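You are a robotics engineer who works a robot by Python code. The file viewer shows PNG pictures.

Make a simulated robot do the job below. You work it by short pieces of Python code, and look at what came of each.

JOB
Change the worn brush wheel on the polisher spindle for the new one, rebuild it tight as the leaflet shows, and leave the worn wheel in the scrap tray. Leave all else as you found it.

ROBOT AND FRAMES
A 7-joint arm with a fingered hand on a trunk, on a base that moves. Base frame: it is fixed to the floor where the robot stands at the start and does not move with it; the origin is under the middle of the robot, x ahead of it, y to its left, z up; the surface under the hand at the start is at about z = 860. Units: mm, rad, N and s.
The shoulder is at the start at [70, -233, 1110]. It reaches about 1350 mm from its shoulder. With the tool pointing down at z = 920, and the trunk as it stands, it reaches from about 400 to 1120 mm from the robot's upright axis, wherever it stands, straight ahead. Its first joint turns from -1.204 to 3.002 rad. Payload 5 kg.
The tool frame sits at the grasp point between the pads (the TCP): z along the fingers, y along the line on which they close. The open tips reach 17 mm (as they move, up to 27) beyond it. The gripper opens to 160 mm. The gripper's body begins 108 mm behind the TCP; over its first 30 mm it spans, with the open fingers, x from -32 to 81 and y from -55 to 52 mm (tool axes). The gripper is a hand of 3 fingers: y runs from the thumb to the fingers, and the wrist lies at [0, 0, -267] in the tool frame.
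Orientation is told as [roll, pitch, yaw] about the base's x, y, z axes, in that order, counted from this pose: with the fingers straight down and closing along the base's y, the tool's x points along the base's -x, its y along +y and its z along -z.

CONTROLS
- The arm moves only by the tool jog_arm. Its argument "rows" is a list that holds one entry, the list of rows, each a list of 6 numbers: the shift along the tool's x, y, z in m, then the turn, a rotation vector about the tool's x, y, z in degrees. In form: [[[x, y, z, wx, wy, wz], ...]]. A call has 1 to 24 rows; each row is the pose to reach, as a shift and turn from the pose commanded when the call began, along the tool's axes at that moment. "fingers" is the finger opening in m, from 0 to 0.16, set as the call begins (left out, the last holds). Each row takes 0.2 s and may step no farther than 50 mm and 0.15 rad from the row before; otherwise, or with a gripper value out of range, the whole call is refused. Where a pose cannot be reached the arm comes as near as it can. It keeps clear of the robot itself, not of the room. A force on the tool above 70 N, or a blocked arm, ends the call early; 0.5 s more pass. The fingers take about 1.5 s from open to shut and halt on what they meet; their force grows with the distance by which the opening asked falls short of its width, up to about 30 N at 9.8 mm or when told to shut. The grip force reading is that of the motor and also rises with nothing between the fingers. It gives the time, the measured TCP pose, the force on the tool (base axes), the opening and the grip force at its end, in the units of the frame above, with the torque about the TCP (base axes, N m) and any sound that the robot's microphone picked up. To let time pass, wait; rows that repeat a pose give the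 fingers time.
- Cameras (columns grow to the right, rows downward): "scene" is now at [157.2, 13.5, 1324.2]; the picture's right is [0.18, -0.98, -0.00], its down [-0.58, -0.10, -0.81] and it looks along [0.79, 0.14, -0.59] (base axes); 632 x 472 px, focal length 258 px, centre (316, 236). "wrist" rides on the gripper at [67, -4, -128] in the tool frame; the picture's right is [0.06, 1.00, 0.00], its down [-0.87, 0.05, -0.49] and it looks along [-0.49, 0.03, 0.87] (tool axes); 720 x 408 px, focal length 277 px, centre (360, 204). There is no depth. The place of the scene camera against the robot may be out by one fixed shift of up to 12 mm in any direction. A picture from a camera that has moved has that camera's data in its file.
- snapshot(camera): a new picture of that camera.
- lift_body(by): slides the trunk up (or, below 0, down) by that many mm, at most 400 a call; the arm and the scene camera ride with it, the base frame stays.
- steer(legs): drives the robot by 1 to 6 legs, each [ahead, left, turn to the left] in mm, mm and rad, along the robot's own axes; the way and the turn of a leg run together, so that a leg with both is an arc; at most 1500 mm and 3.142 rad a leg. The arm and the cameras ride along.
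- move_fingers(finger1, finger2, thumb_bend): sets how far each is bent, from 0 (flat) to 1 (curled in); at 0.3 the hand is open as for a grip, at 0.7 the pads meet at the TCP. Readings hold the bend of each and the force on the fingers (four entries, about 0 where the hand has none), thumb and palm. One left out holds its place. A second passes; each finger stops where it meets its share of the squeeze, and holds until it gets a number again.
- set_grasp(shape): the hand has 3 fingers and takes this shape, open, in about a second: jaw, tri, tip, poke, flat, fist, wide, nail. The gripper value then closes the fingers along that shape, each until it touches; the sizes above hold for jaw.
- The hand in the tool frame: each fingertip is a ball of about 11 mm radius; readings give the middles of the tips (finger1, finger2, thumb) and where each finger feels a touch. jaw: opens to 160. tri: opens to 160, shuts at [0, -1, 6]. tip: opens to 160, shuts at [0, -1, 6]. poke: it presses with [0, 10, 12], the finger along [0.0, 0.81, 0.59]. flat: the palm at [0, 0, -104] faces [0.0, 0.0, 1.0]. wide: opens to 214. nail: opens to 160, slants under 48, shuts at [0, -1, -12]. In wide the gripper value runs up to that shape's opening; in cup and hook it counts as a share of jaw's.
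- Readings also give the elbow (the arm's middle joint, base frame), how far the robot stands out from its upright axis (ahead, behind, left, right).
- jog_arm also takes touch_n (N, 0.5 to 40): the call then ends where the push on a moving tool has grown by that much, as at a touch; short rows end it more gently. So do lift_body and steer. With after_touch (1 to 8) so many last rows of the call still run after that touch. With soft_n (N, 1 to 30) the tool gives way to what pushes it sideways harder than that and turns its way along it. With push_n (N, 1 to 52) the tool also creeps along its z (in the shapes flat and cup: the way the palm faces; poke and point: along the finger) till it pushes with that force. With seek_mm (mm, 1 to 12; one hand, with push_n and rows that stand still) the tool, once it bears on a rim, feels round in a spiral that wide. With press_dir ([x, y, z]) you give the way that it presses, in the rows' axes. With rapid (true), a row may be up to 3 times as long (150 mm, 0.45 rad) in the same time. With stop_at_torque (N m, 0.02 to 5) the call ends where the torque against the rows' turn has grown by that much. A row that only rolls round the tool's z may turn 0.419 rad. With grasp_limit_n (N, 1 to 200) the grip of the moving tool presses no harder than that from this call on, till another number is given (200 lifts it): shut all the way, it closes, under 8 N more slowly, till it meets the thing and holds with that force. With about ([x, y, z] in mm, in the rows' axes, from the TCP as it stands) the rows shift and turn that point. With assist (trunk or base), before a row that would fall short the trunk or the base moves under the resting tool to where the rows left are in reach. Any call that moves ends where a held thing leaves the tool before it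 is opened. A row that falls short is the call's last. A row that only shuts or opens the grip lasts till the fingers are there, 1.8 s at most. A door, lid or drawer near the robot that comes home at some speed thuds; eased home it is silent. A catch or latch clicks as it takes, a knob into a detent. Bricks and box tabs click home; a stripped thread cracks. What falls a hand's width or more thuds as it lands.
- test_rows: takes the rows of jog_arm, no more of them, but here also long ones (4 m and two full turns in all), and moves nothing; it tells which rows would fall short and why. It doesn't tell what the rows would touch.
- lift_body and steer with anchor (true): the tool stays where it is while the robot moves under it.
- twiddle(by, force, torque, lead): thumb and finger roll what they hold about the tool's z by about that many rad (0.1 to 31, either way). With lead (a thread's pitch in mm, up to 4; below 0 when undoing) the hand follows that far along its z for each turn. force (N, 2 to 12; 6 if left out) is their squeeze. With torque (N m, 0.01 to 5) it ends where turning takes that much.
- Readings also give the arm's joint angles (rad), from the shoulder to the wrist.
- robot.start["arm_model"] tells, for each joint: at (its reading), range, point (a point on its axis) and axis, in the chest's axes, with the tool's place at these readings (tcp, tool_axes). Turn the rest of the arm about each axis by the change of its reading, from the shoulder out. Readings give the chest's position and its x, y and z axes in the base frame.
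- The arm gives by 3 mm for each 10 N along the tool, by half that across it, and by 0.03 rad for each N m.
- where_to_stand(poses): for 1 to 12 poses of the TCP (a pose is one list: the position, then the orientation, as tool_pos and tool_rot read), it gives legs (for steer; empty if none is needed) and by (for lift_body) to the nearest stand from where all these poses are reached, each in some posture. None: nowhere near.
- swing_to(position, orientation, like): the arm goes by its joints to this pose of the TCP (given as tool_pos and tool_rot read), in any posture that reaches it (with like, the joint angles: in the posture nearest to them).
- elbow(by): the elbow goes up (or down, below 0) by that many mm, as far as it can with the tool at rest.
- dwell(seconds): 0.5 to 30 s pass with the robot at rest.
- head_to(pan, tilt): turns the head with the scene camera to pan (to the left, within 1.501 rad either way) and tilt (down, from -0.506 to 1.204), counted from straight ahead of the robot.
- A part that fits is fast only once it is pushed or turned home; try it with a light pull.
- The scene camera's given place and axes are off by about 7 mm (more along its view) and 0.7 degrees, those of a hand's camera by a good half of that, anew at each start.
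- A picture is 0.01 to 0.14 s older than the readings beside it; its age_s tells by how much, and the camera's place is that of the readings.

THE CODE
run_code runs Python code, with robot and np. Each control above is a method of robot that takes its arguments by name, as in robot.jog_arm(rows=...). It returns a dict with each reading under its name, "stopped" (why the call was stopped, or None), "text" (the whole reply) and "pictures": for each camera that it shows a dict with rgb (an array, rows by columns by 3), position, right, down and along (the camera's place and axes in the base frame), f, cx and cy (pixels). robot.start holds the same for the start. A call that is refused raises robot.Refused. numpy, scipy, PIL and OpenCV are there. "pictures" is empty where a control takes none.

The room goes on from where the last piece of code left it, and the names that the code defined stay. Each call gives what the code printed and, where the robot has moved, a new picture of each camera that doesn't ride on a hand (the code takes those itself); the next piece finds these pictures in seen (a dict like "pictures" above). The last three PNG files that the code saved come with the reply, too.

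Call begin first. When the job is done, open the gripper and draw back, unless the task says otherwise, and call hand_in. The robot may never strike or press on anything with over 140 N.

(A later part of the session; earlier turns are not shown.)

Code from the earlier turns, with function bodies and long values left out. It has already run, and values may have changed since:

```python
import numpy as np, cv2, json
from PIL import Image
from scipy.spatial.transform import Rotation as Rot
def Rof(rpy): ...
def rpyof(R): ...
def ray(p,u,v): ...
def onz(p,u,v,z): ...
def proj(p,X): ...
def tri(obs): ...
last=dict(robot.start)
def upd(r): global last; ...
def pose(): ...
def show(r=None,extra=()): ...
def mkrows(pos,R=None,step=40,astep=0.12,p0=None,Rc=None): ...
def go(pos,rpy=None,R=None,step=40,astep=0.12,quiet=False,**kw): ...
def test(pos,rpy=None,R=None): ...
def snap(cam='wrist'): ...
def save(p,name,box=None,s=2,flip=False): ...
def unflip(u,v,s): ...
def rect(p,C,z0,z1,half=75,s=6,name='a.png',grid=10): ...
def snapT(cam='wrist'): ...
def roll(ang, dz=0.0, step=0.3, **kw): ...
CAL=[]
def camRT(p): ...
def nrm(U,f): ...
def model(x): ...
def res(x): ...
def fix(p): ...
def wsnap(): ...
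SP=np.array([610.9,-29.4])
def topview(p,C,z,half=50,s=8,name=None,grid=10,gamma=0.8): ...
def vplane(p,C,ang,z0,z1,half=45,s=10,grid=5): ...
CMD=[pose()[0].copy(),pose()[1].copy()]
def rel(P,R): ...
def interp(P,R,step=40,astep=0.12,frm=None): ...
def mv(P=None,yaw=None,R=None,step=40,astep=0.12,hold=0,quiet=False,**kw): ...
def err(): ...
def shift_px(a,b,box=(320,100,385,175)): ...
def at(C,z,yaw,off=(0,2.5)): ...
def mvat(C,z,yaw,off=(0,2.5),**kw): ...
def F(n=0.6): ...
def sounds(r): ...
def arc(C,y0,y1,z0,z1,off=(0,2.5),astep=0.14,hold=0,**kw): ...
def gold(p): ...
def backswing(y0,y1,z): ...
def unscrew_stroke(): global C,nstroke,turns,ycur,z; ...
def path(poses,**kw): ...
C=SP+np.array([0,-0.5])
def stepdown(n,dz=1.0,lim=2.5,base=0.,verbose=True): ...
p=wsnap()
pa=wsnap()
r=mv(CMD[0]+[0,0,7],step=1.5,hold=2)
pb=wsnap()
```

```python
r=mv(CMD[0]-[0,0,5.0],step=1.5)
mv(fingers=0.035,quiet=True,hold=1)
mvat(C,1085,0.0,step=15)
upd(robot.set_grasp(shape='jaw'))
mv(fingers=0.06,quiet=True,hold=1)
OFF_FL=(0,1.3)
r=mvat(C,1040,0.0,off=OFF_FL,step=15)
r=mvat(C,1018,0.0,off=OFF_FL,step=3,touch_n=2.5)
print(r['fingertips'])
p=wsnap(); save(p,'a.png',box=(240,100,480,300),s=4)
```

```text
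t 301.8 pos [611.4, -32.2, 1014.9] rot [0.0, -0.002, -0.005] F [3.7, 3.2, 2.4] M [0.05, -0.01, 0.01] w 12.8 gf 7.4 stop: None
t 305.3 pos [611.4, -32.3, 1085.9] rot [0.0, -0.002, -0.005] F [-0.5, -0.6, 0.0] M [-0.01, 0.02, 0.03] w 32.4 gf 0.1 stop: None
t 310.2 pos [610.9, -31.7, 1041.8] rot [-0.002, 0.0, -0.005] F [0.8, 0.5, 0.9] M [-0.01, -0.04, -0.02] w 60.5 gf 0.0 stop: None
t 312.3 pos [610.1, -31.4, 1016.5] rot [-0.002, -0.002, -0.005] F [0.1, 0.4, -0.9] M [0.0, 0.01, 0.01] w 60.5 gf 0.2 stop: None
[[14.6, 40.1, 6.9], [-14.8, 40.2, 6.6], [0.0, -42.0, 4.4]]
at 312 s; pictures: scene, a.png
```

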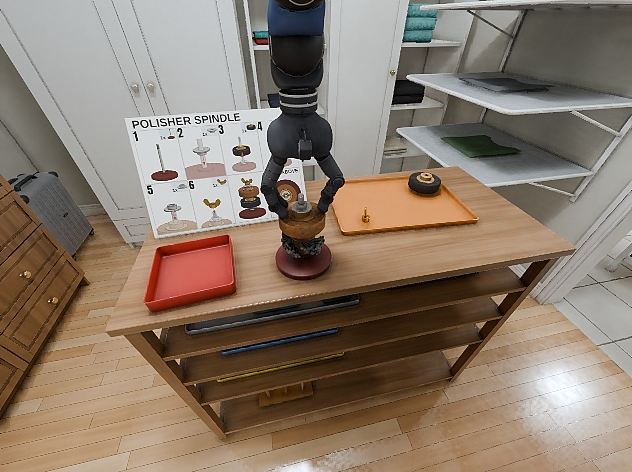

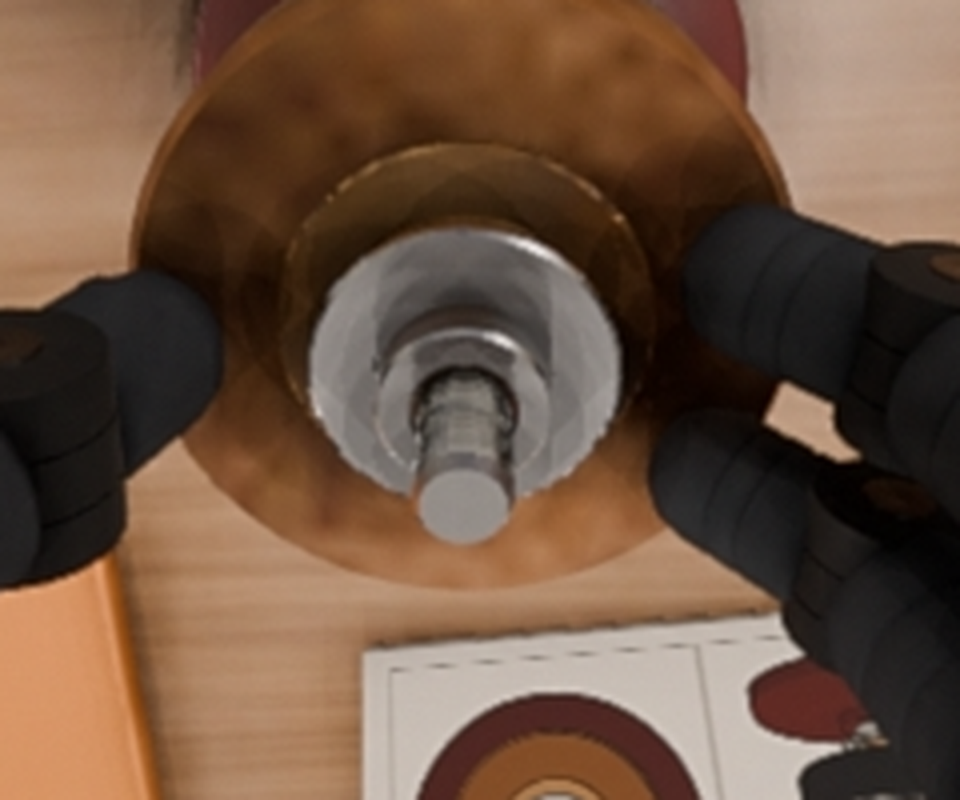

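```python
r=mv(fingers=0.0,grasp_limit_n=8,hold=3)
print(r.get('touch'),r['finger forces'],r['fingertips'],r.get('mean force'))
pa=wsnap()
r=mv(CMD[0]+[0,0,9],step=1.5,hold=2)
print(r.get('touch'),r['finger forces'],r['fingertips'],r.get('mean force'))
pb=wsnap()
Image.fromarray(np.hstack([cv2.resize(q['rgb'][120:260,290:430],None,fx=5.5,fy=5.5,interpolation=cv2.INTER_CUBIC) for q in (pa,pb)])).save('a.png')
```

```text
t 314.3 pos [610.4, -31.3, 1016.2] rot [-0.002, -0.002, -0.005] F [0.2, -0.6, 0.5] M [0.03, -0.02, -0.01] w 34.4 gf 6.2 stop: None
[[10.4, 19.9, 5.7], [-11.8, 20.0, 5.9], [1.3, -17.2, 4.9]] [1.9, 2.6, 0.0, 0.1, 4.4, 0.1] [[14.6, 26.6, 6.4], [-15.6, 27.4, 5.1], [0.1, -27.7, 4.7]] [0.17, 0.13, 0.22]
t 315.9 pos [611.0, -30.7, 1026.2] rot [-0.002, 0.0, -0.005] F [-0.5, 0.5, 0.0] M [0.01, -0.01, 0.02] w 34.4 gf 7.7 stop: None
[[9.3, 20.3, 6.4], [-11.7, 18.9, 5.7], [1.0, -18.7, 4.1]] [2.7, 3.9, 0.0, 0.0, 6.2, 0.0] [[14.6, 26.6, 6.4], [-15.6, 27.4, 5.1], [0.7, -27.9, 4.3]] [0.19, 0.17, -0.7]
at 316 s; pictures: scene, a.png
```

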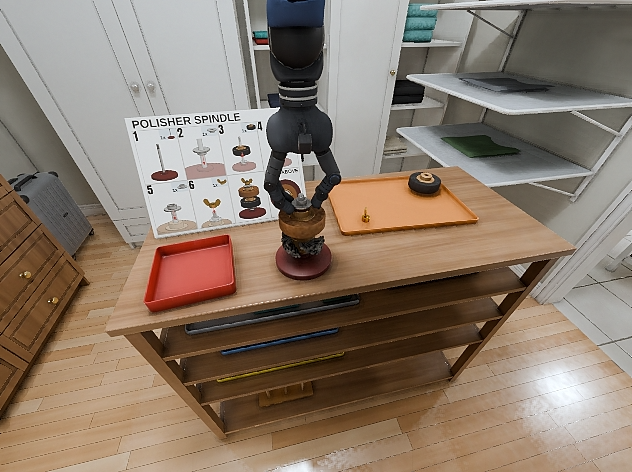

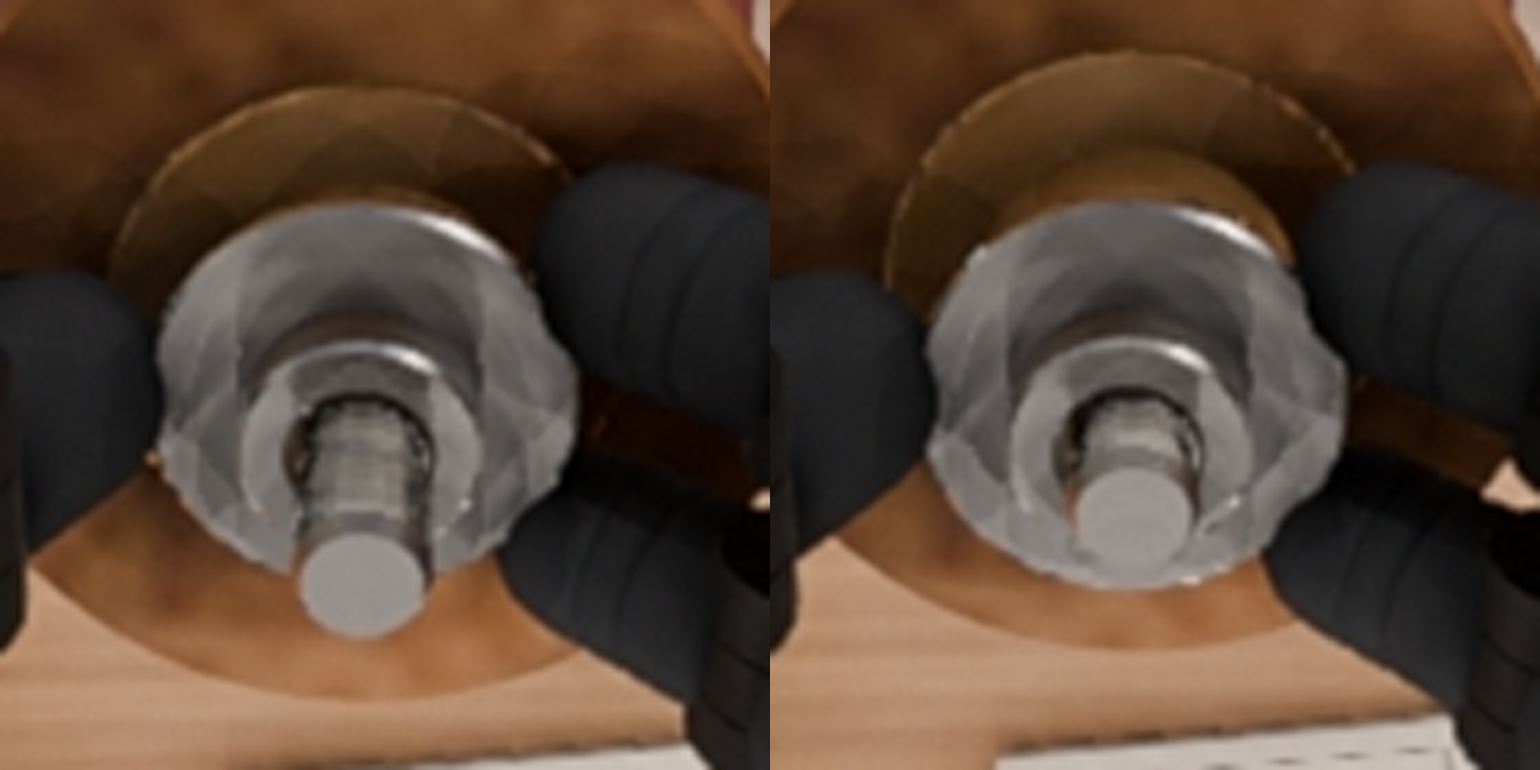

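```python
r=mv(CMD[0]+[0,0,26],step=3,touch_n=4,grasp_limit_n=10)
FLREF=wsnap(); FL_OFFZ=None
r=mv([CMD[0][0],CMD[0][1],1090],step=15)
r=mv([760,-300,1080],step=25)
r=mv([860,-440,1030],step=25)
N1=wsnap(); save(N1,'a.png',s=2,flip=True)
r=mv([930,-440,1030],step=20)
N2=wsnap(); save(N2,'b.png',s=2,flip=True)
print(r['touch'],r['finger forces'])
```

```text
t 318.1 pos [611.4, -31.3, 1053.2] rot [0.0, 0.0, -0.005] F [-0.9, 0.5, -0.6] M [-0.02, 0.02, -0.01] w 33.1 gf 9.8 stop: None
t 319.3 pos [612.2, -30.4, 1090.0] rot [0.0, -0.002, -0.005] F [-0.5, 0.3, -1.3] M [-0.01, 0.02, 0.02] w 33.1 gf 10.1 stop: None
t 322.5 pos [759.7, -301.2, 1080.8] rot [0.0, 0.0, -0.005] F [-0.7, -0.4, 0.2] M [-0.04, -0.02, -0.01] w 33.1 gf 9.6 stop: None
t 324.5 pos [857.7, -440.4, 1030.6] rot [0.003, 0.0, -0.004] F [0.1, 0.2, 0.0] M [0.02, 0.04, 0.04] w 33.2 gf 10.4 stop: None
t 325.7 pos [926.7, -440.7, 1029.0] rot [0.001, 0.002, -0.004] F [0.5, 0.6, -0.1] M [0.0, 0.0, -0.02] w 33.2 gf 9.7 stop: None
[[10.4, 19.7, 6.2], [-12.2, 19.2, 6.2], [0.5, -18.6, 4.9]] [4.4, 5.0, 0.1, 0.0, 8.6, 0.0]
at 326 s; pictures: scene, a.png, b.png
```

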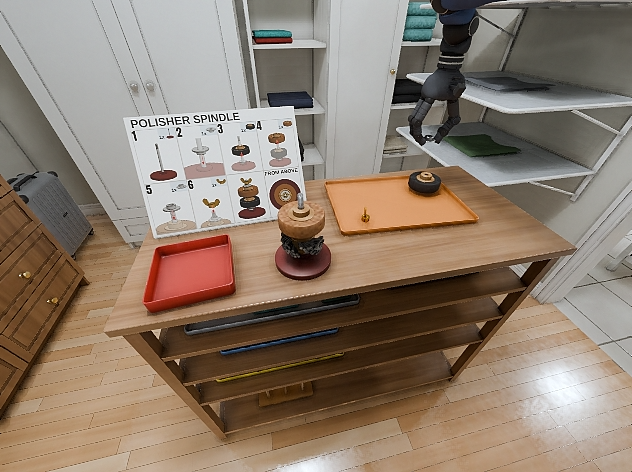

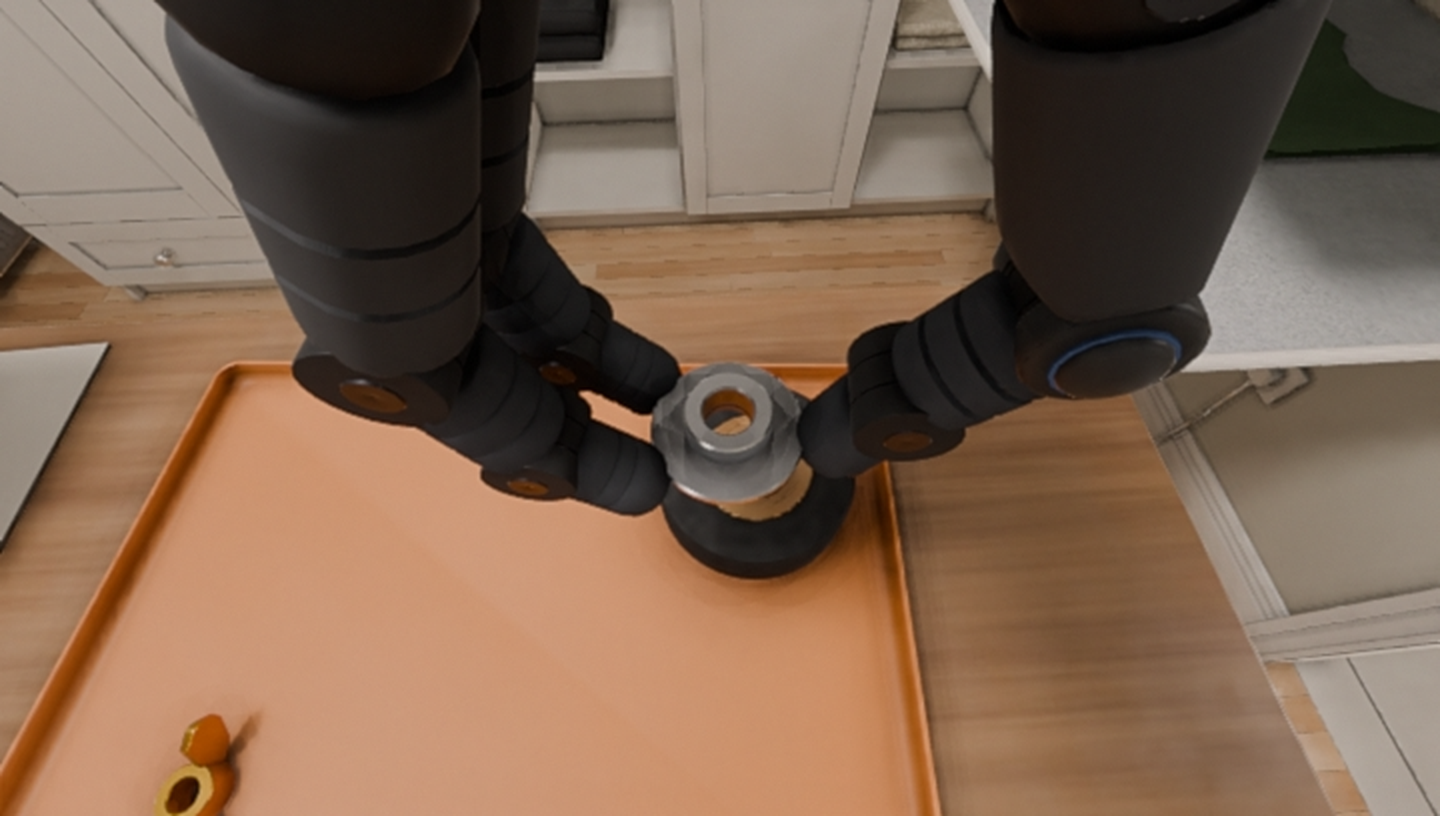

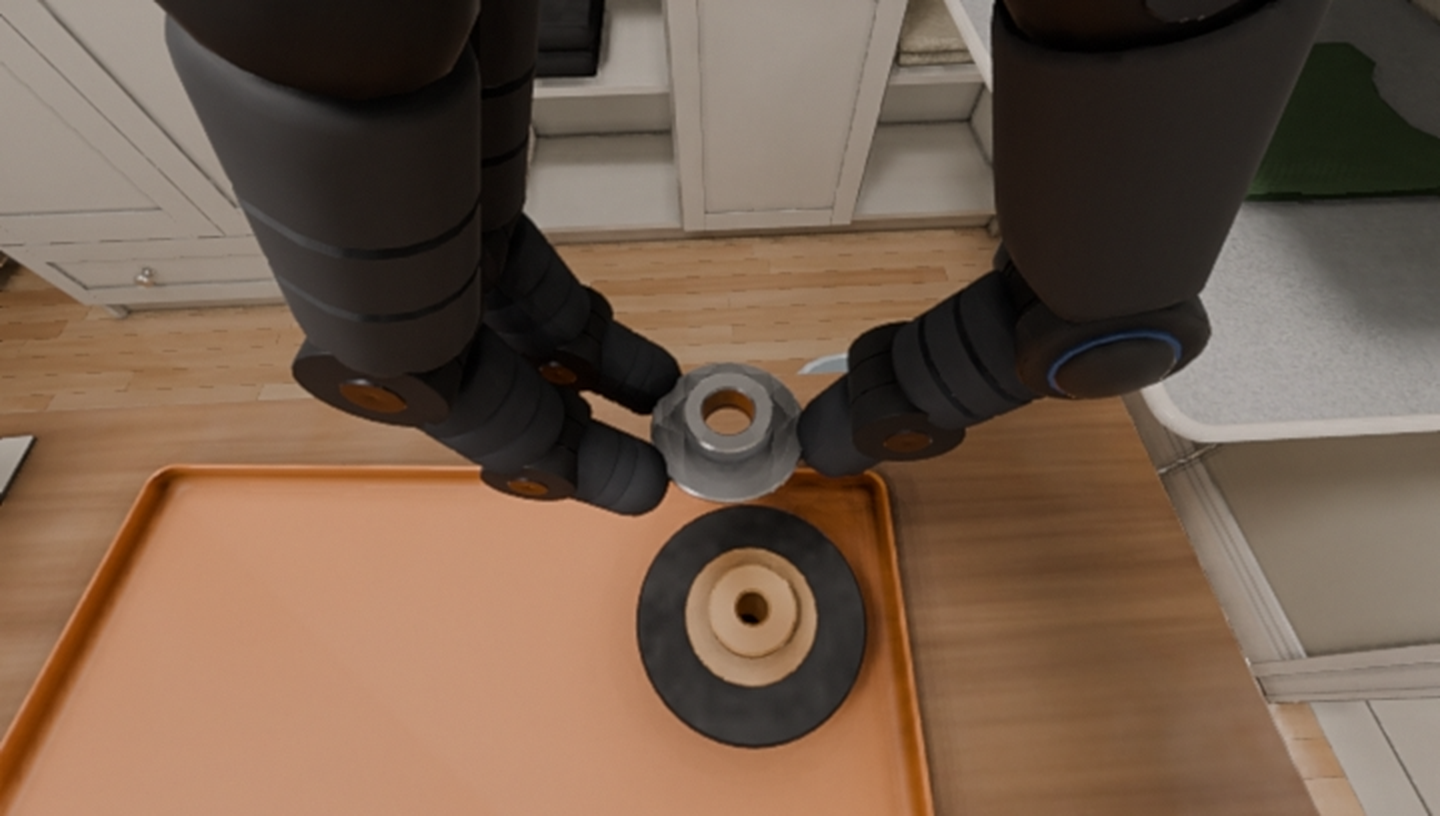

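```python
Sc=seen['scene']
print('shelf corner',tri([(Sc,490,185),(N2,720-1190/2,408-440/2)]))
print('hub',tri([(Sc,426,175.5),(N2,344,104)]), onz(N2,344,104,920))
NW=onz(N2,344,104,920)[:2]
Image.fromarray(np.hstack([topview(N2,NW,920,60,s=6),topview(N2,NW,906,60,s=6)])).save('a.png')
# held flange in tool frame
def intool(p,u,v,zt):
    o,d=ray(p,u,v); o=Rc0.T@np.zeros(3) if 0 else o
    return o,d
camT=np.mean([q['tR'].T@(fix(q)['position']-q['tp']) for q in CAL],0)
camR=Rot.from_matrix([q['tR'].T@camRT(fix(q))[0] for q in CAL]).mean().as_matrix()
TCAM=dict(position=camT,right=camR[:,0],down=camR[:,1],along=camR[:,2],f=276.7,cx=360.,cy=204.)
print(camT,camR)
print(onz(TCAM,720-728/2,408-412/2,-6))
```

```text
shelf corner (array([1073.63833377, -836.22539554,  752.98703985]), [array([-6.1,  1.3]), array([-17.9,  -2.9])])
hub (array([ 899.56392947, -453.0535878 ,  914.56351553]), [array([-0.3, -0.1]), array([-0.9, -0.7])]) [ 899.11847067 -452.03730152  920.        ]
[  69.55088339   -0.89870022 -128.01712814] [[ 0.0604975  -0.86695008 -0.49470962]
 [ 0.9981631   0.05093695  0.0328002 ]
 [-0.00323714 -0.49578522  0.86843914]]
[ 1.08712478  1.62015016 -6.        ]
at 326 s; pictures: a.png
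```

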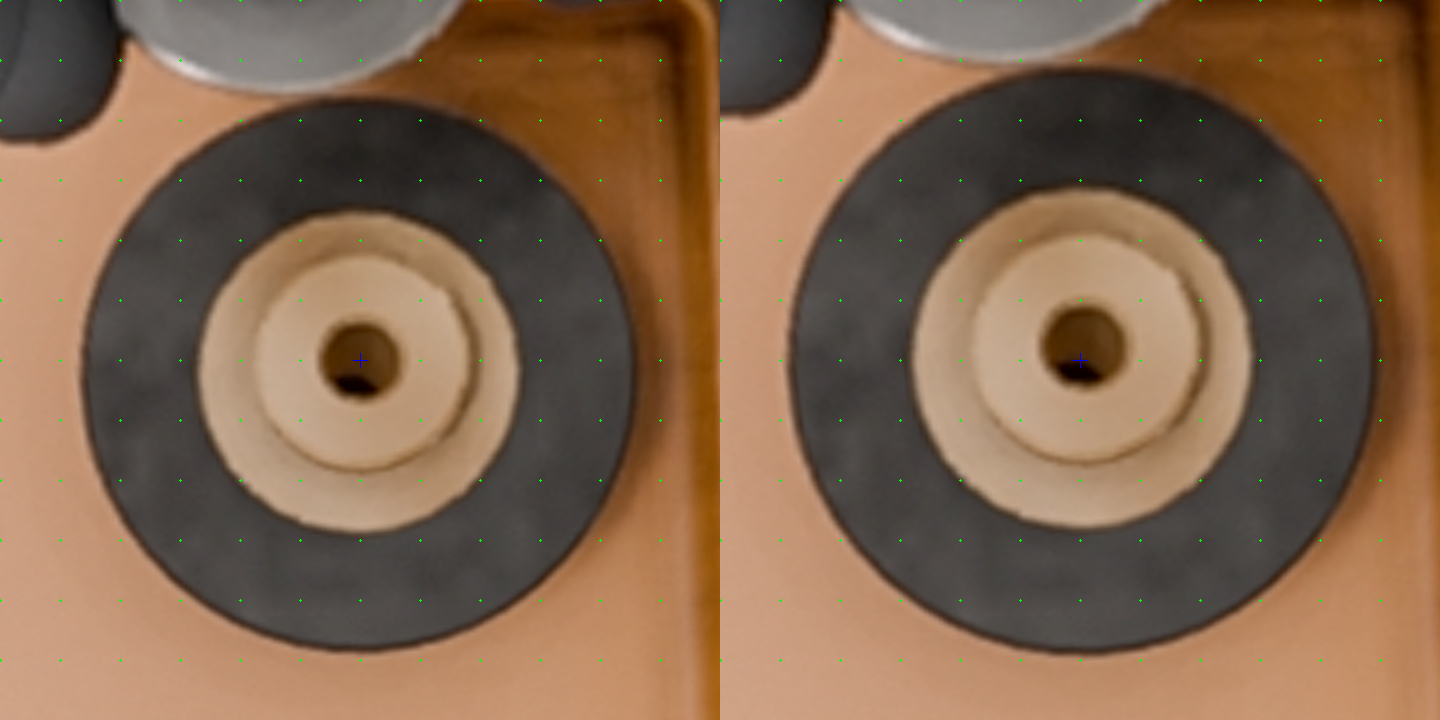

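```python
NW=np.array([899.1,-452.2]); OFF_FL=(0.8,1.6)
r=mvat(NW,950,0.0,off=OFF_FL,step=20)
e=err(); print(e)
r=mvat(NW-e[:2]*0.8,935,0.0,off=OFF_FL,step=5,touch_n=2.5)
pa=wsnap()
r=mv([CMD[0][0],CMD[0][1],918],step=0.8,touch_n=2)
print(r['touch'],r['finger forces'])
stepdown(3,0.6,0.8)
pb=wsnap()
Image.fromarray(np.hstack([cv2.resize(q['rgb'][100:260,280:440],None,fx=5,fy=5,interpolation=cv2.INTER_CUBIC) for q in (pa,pb)])).save('a.png')
```

```text
t 327.0 pos [898.1, -452.9, 950.1] rot [-0.003, -0.002, -0.006] F [-0.6, -1.0, -0.4] M [-0.02, -0.02, 0.03] w 33.4 gf 10.2 stop: None
[-1.8         0.9         0.1        -3.00599    -1.99099251 -6.0029935 ]
t 328.2 pos [900.5, -455.3, 935.4] rot [-0.003, 0.0, -0.006] F [0.2, 0.2, -0.4] M [-0.01, -0.02, 0.0] w 33.4 gf 10.0 stop: None
t 331.8 pos [901.8, -454.4, 924.7] rot [-0.001, 0.0, -0.006] F [-1.4, -0.9, 1.3] M [-0.01, 0.02, 0.0] w 33.4 gf 9.9 stop: stopped in row 16: the force on the tool changed by as much as was asked; the commanded pose now lies on the row's line, as far along as the tool got
[[12.1, 20.1, 5.5], [-12.5, 19.1, 6.9], [0.7, -18.7, 4.1]] [4.7, 5.1, 0.1, 0.0, 8.6, 0.0]
924.1 [901.6, -454.8, 925.9] [0.13, 0.54, 1.31] [0.04, -0.02, 0.0]
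at 333 s; pictures: scene, a.png
```

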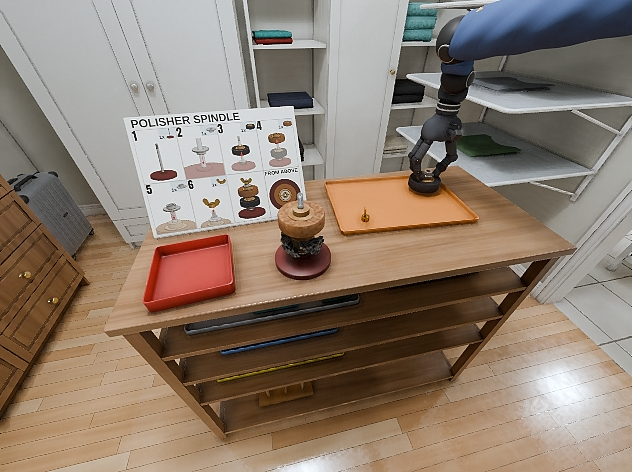

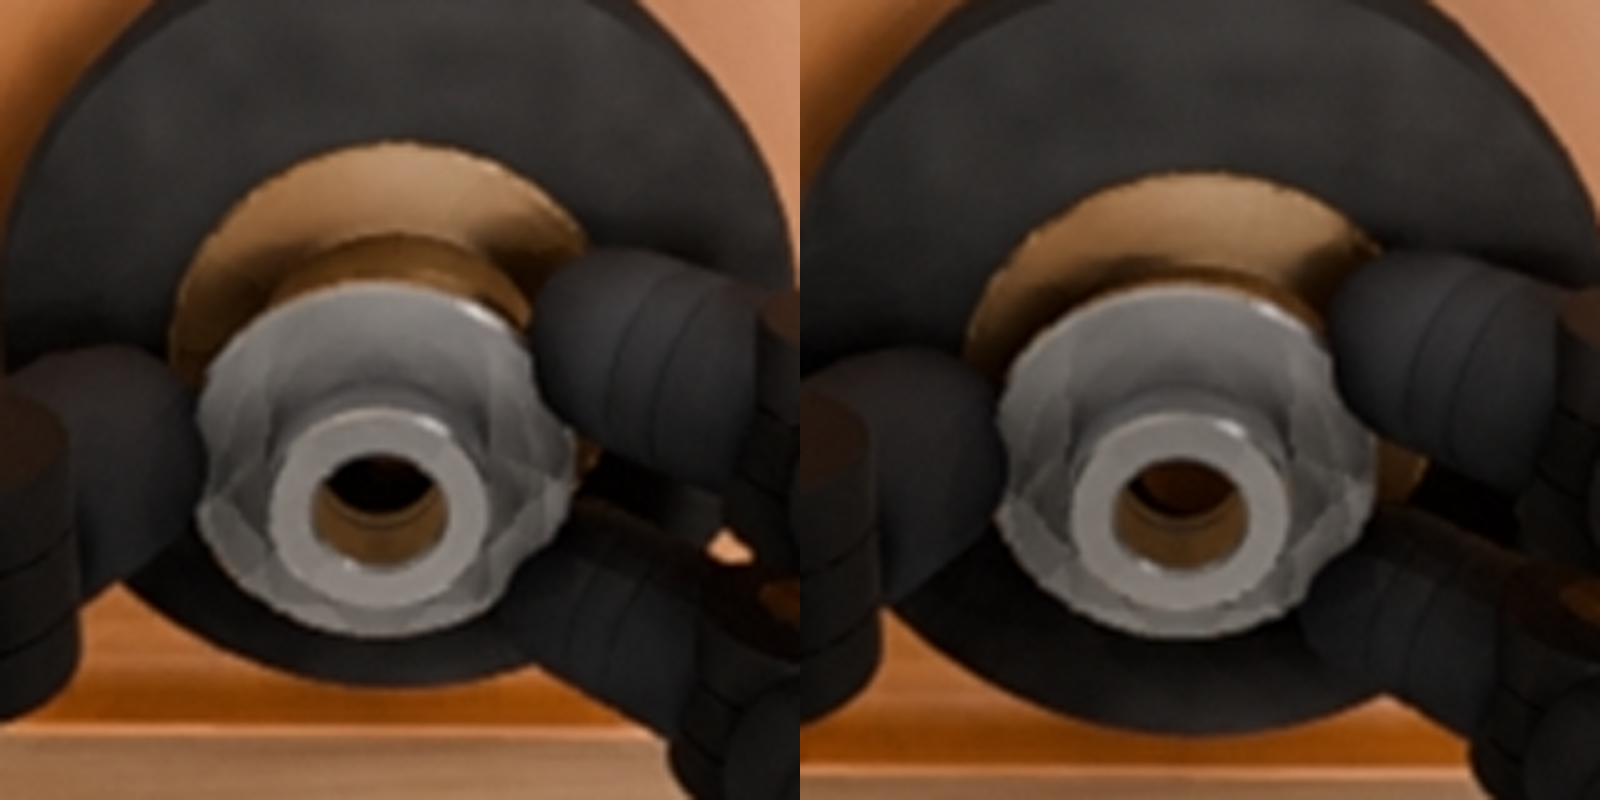

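```python
FL_PARK=(CMD[0].copy(),CMD[1].copy(),np.array(last['tool_pos']))
mv(CMD[0]+[0,0,0.6],quiet=True)
r=mv(fingers=0.05,hold=2); print(sounds(r))
r=mv(CMD[0]+[0,0,50],step=10)
p=wsnap(); save(p,'a.png',box=(240,60,480,260),s=4)
mv([800,-350,1100],step=40,fingers=0.135)
OFF_W=(0,0.5)
r=mvat(SP,1100,0.0,off=OFF_W,step=40)
r=mvat(SP,1030,0.0,off=OFF_W,step=20)
r=mvat(SP,988,0.0,off=OFF_W,step=6,touch_n=3)
print(r['fingertips'],err())
p=wsnap(); save(p,'b.png',s=2)
```

```text
t 334.6 pos [901.8, -454.7, 926.2] rot [-0.001, -0.002, -0.006] F [-0.2, -0.2, -0.1] M [0.01, 0.05, 0.03] w 51.0 gf 0.1 stop: None
[]
t 336.1 pos [900.8, -454.1, 975.7] rot [-0.001, -0.002, -0.006] F [0.1, 0.5, -0.3] M [-0.04, -0.02, -0.04] w 50.5 gf 0.0 stop: None
t 337.6 pos [799.7, -350.6, 1101.4] rot [-0.003, -0.004, -0.006] F [0.0, -0.8, 0.9] M [-0.04, 0.04, -0.01] w 134.0 gf 0.1 stop: None
t 340.0 pos [609.9, -29.7, 1102.1] rot [-0.007, -0.005, -0.007] F [0.0, 0.0, 0.4] M [0.03, 0.01, -0.02] w 134.0 gf 0.0 stop: None
t 341.7 pos [610.2, -29.9, 1029.5] rot [-0.003, -0.001, -0.005] F [0.1, -0.5, -0.5] M [-0.02, 0.0, 0.02] w 134.0 gf 0.0 stop: None
t 343.9 pos [611.3, -29.8, 987.4] rot [-0.003, -0.001, -0.005] F [-0.3, 0.6, 0.3] M [-0.01, 0.01, -0.01] w 134.0 gf 0.0 stop: None
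[[15.0, 77.8, 7.3], [-14.6, 77.3, 7.0], [0.3, -78.9, 5.2]] [ 0.4         0.1        -0.6        -3.0024935  -0.99249717 -5.00149583]
at 344 s; pictures: scene, a.png, b.png
```

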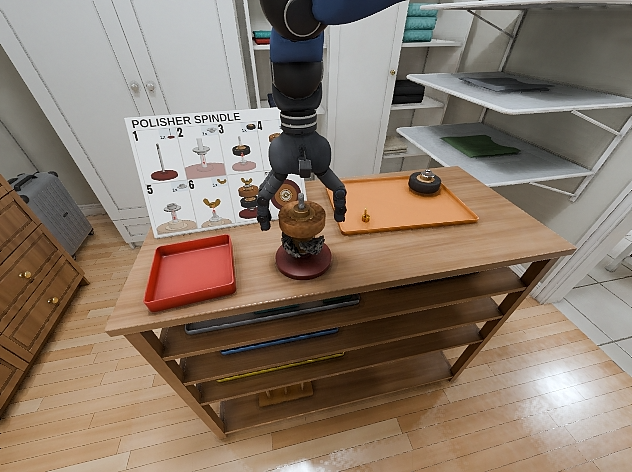

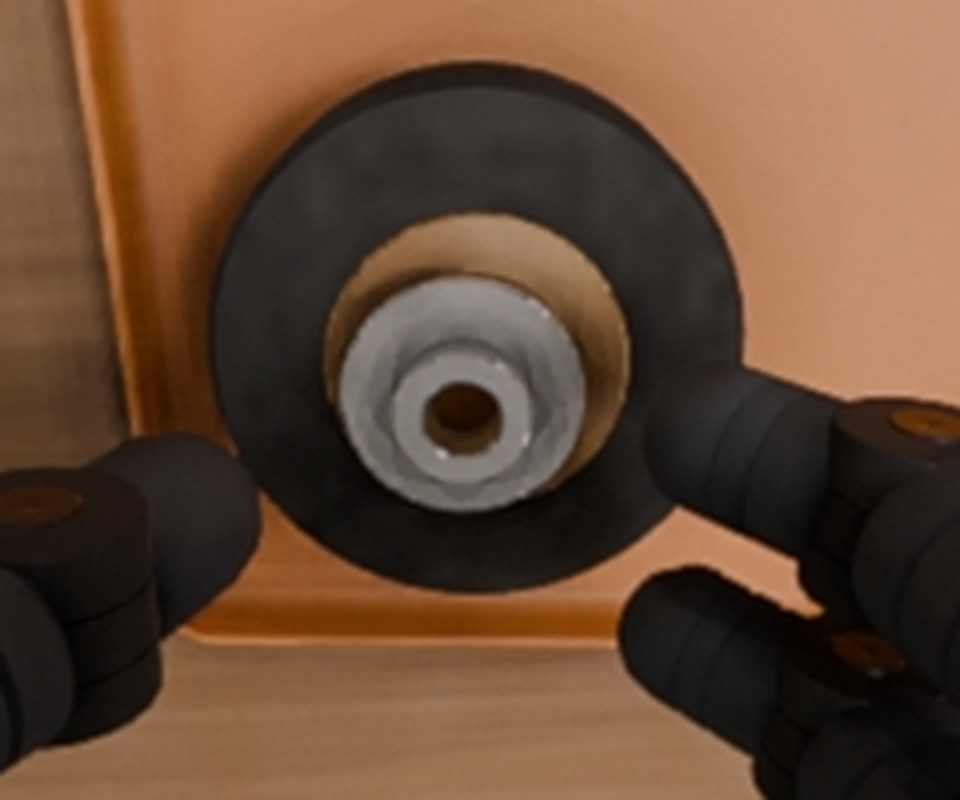

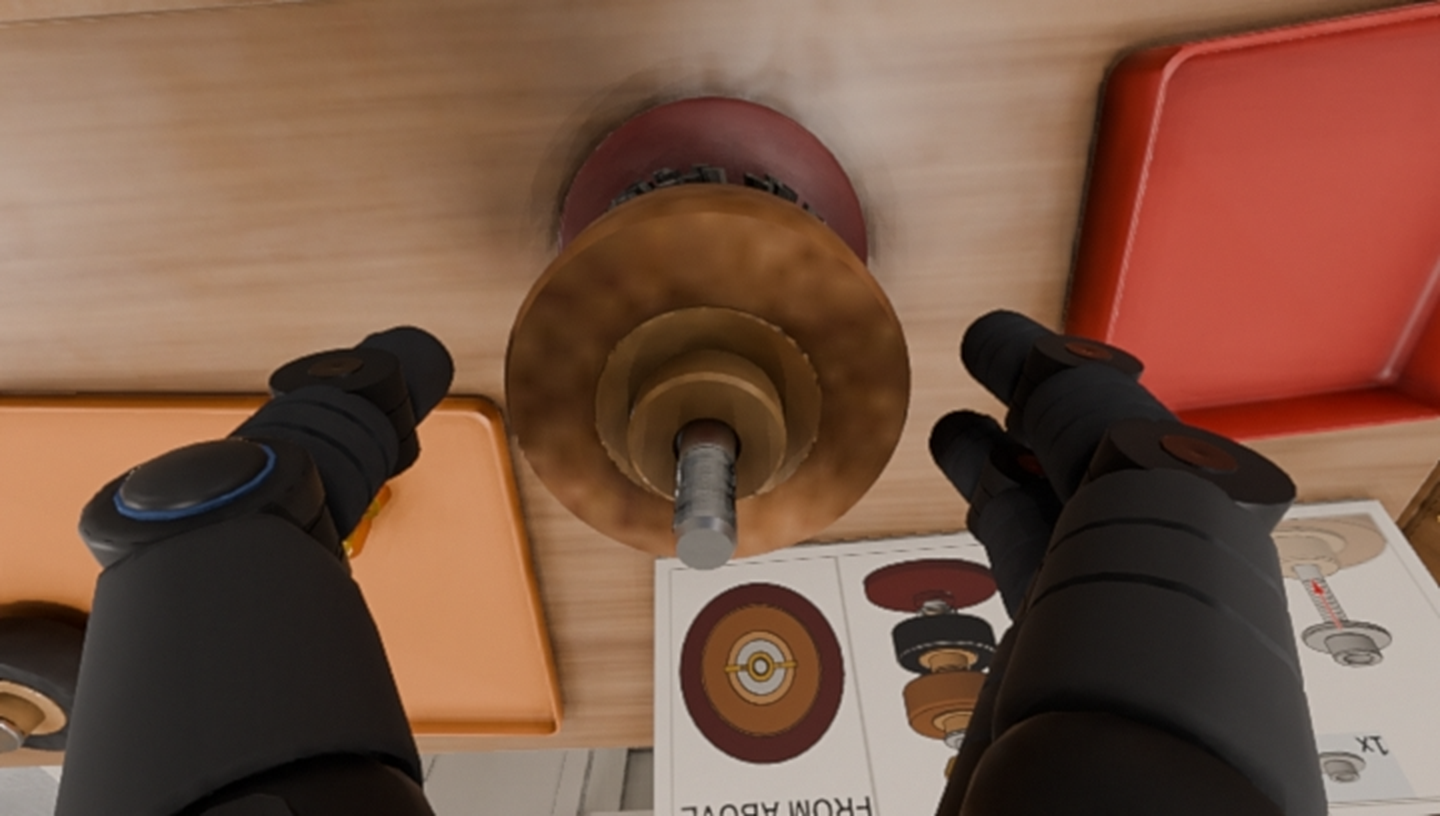

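```python
r=mv(fingers=0.0,grasp_limit_n=15,hold=3)
print(r.get('touch'),r['finger forces'],r['fingertips'],r.get('mean force'))
BR0=wsnap(); BR_TCP0=np.array(last['tool_pos'])
def slide(dz,n,step=2.0,lim=6,gain=0.1,verbose=True):
    for k in range(n):
        r=mv(CMD[0]+[0,0,dz/n],step=step,hold=2,quiet=True,touch_n=lim)
        f=np.array(r.get('mean force',r['force']))
        if verbose: print(round(CMD[0][2],1),r['tool_pos'],f,r['moment'],r['grip_width'],sounds(r))
        if r['stopped']: return r
        if np.linalg.norm(f[:2])>1.0:
            mv(CMD[0]+np.r_[np.clip(f[:2]*gain,-.5,.5),0],quiet=True)
    return r
r=slide(10,1)
r=slide(70,5,step=3)
BR1=wsnap()
Image.fromarray(np.hstack([cv2.resize(q['rgb'][70:300,230:490],None,fx=3,fy=3,interpolation=cv2.INTER_CUBIC) for q in (BR0,BR1)])).save('a.png')
```

```text
t 347.1 pos [611.3, -29.5, 987.3] rot [-0.003, -0.001, -0.005] F [0.6, 1.0, -0.4] M [-0.03, 0.01, 0.0] w 90.0 gf 15.7 stop: None
[[13.6, 47.0, 6.3], [-12.5, 47.0, 6.0], [1.6, -49.2, 5.8]] [7.5, 7.0, 0.0, 0.0, 13.1, 0.1] [[15.5, 55.1, 6.2], [-15.7, 54.6, 6.1], [0.4, -59.3, 5.0]] [0.14, 0.46, -0.11]
998.0 [611.2, -28.9, 996.2] [-0.28  2.01 -1.95] [-0.02, -0.02, 0.0] 89.8 []
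1012.0 [611.3, -29.3, 1011.2] [-0.92  1.8  -1.99] [-0.01, 0.02, -0.01] 89.8 []
1026.0 [611.1, -29.1, 1024.3] [ 0.5   2.09 -1.41] [-0.03, 0.02, 0.01] 89.7 []
1040.0 [611.7, -29.3, 1039.5] [-0.1   0.18 -1.23] [-0.02, 0.0, 0.01] 89.7 []
1054.0 [611.5, -29.4, 1051.8] [-0.45 -0.34 -1.07] [-0.01, 0.02, 0.01] 89.7 []
1068.0 [611.1, -29.2, 1065.9] [-0.17 -0.18 -1.06] [-0.01, 0.03, 0.02] 89.7 []
at 358 s; pictures: scene, a.png
```

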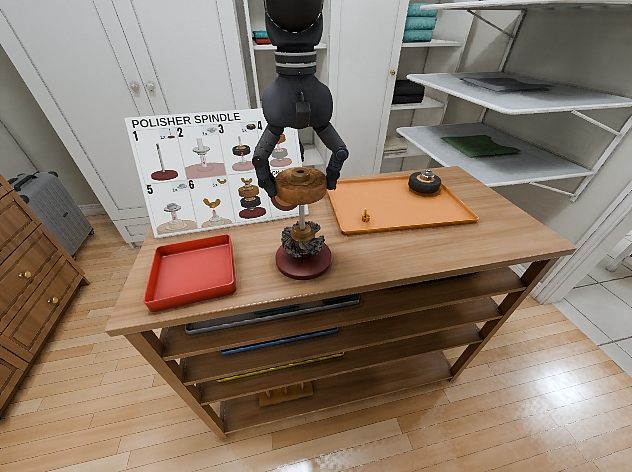

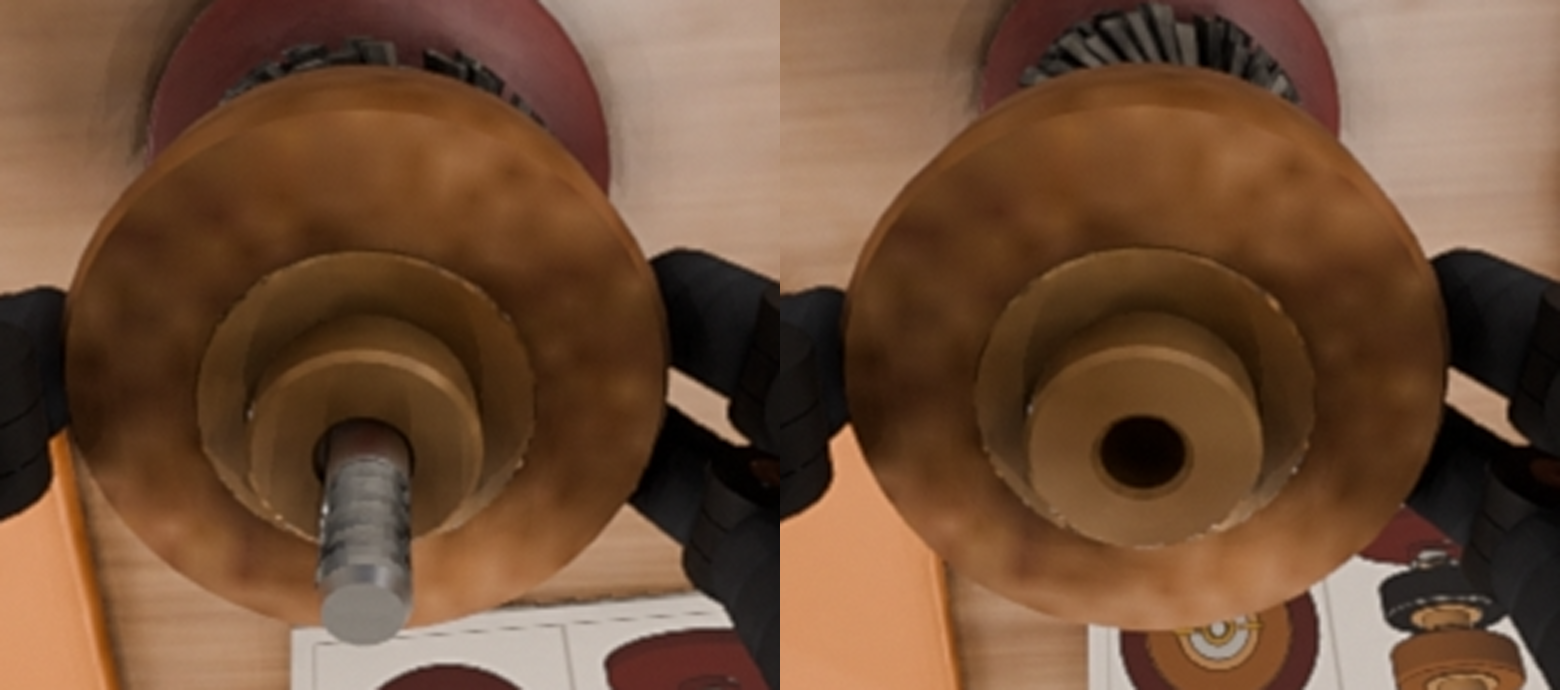

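```python
r=slide(14,1,step=3)
INS_REF=(CMD[0].copy(),np.array(last['tool_pos']))
r=mv(CMD[0]+[0,0,30],step=10)
BP=np.array([855.,-275.])
r=mvat(BP,1110,0.0,off=OFF_W,step=25)
r=mvat(BP,912,0.0,off=OFF_W,step=25)
r=mvat(BP,888,0.0,off=OFF_W,step=1.2,touch_n=2.5)
stepdown(4,0.6,0.3)
BR_PARK=(CMD[0].copy(),np.array(last['tool_pos']))
r=mv(fingers=0.10,hold=2); print(sounds(r))
r=mv(fingers=0.13,hold=1)
BR2=wsnap()
r=mv(CMD[0]+[0,0,90],step=15)
BR3=wsnap()
Image.fromarray(np.hstack([cv2.resize(q['rgb'][50:300,230:490],None,fx=3,fy=3,interpolation=cv2.INTER_CUBIC) for q in (BR2,BR3)])).save('a.png')
```

```text
1082.0 [610.0, -30.6, 1080.6] [-0.06 -0.13 -1.43] [0.0, -0.01, -0.03] 89.7 []
t 360.6 pos [611.0, -27.6, 1111.2] rot [-0.001, -0.003, -0.005] F [0.4, 0.6, -1.3] M [-0.01, -0.02, -0.02] w 89.7 gf 15.1 stop: None
t 363.9 pos [854.5, -274.5, 1109.9] rot [-0.001, -0.001, -0.005] F [-0.2, -0.7, -0.2] M [0.0, -0.02, 0.01] w 89.6 gf 14.9 stop: None
t 366.0 pos [854.9, -277.5, 910.3] rot [-0.003, -0.003, -0.005] F [-0.3, 0.0, -1.0] M [-0.04, -0.01, 0.0] w 89.6 gf 14.6 stop: None
t 369.7 pos [855.7, -277.2, 895.4] rot [-0.003, -0.001, -0.005] F [0.1, -0.2, 0.0] M [0.01, 0.01, 0.0] w 89.5 gf 14.4 stop: stopped in row 16: the force on the tool changed by as much as was asked; the commanded pose now lies on the row's line, as far along as the tool got
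894.8 [855.7, -277.1, 895.3] [-0.48, -0.62, 1.08] [-0.03, 0.01, -0.03]
t 372.4 pos [854.2, -275.7, 895.5] rot [-0.003, -0.003, -0.005] F [-0.3, -0.1, -0.2] M [0.0, -0.01, -0.01] w 98.7 gf 0.0 stop: None
[]
t 373.6 pos [854.2, -275.7, 895.4] rot [-0.003, -0.001, -0.005] F [0.7, 0.7, -0.1] M [-0.01, 0.0, 0.02] w 129.2 gf 0.0 stop: None
t 375.2 pos [853.4, -275.8, 984.2] rot [-0.001, -0.003, -0.005] F [0.4, 0.8, 0.5] M [0.0, 0.04, 0.0] w 129.2 gf 0.1 stop: None
at 375 s; pictures: scene, a.png
```

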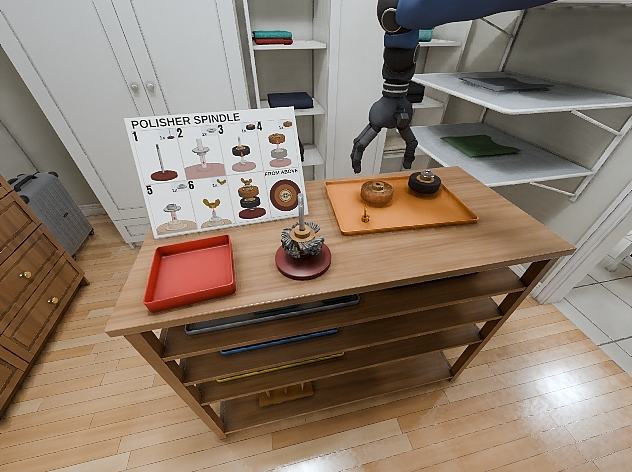

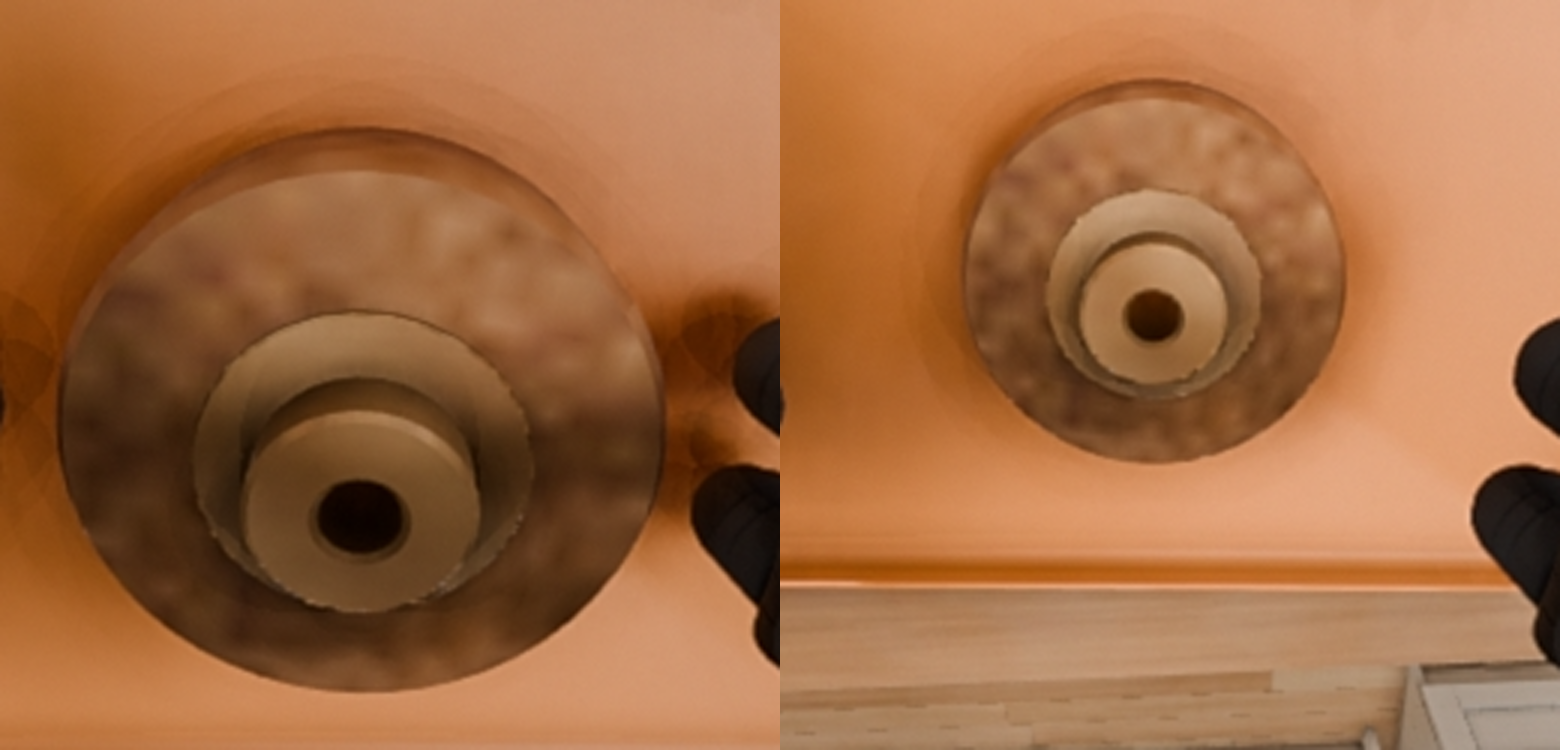

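```python
mv([850,-275,1100],step=40,quiet=True)
r=mvat([640,SP[1]],1100,0.0,off=OFF_W,step=40)
V1=wsnap(); save(V1,'a.png',s=2,flip=True)
topview(V1,SP,941,70,s=6,name='b.png')
r=mv([610,220,1100],step=40)
V2=wsnap(); save(V2,'c.png',s=2,flip=True)
```

```text
t 379.3 pos [640.5, -29.8, 1099.8] rot [-0.003, -0.001, -0.005] F [-0.7, 0.9, -0.2] M [-0.05, 0.0, -0.02] w 129.2 gf 0.2 stop: None
t 381.3 pos [611.4, 222.4, 1098.6] rot [-0.003, -0.001, -0.005] F [0.3, 0.5, 0.1] M [-0.01, 0.03, 0.02] w 129.2 gf 0.1 stop: None
at 381 s; pictures: scene, a.png, b.png, c.png
```

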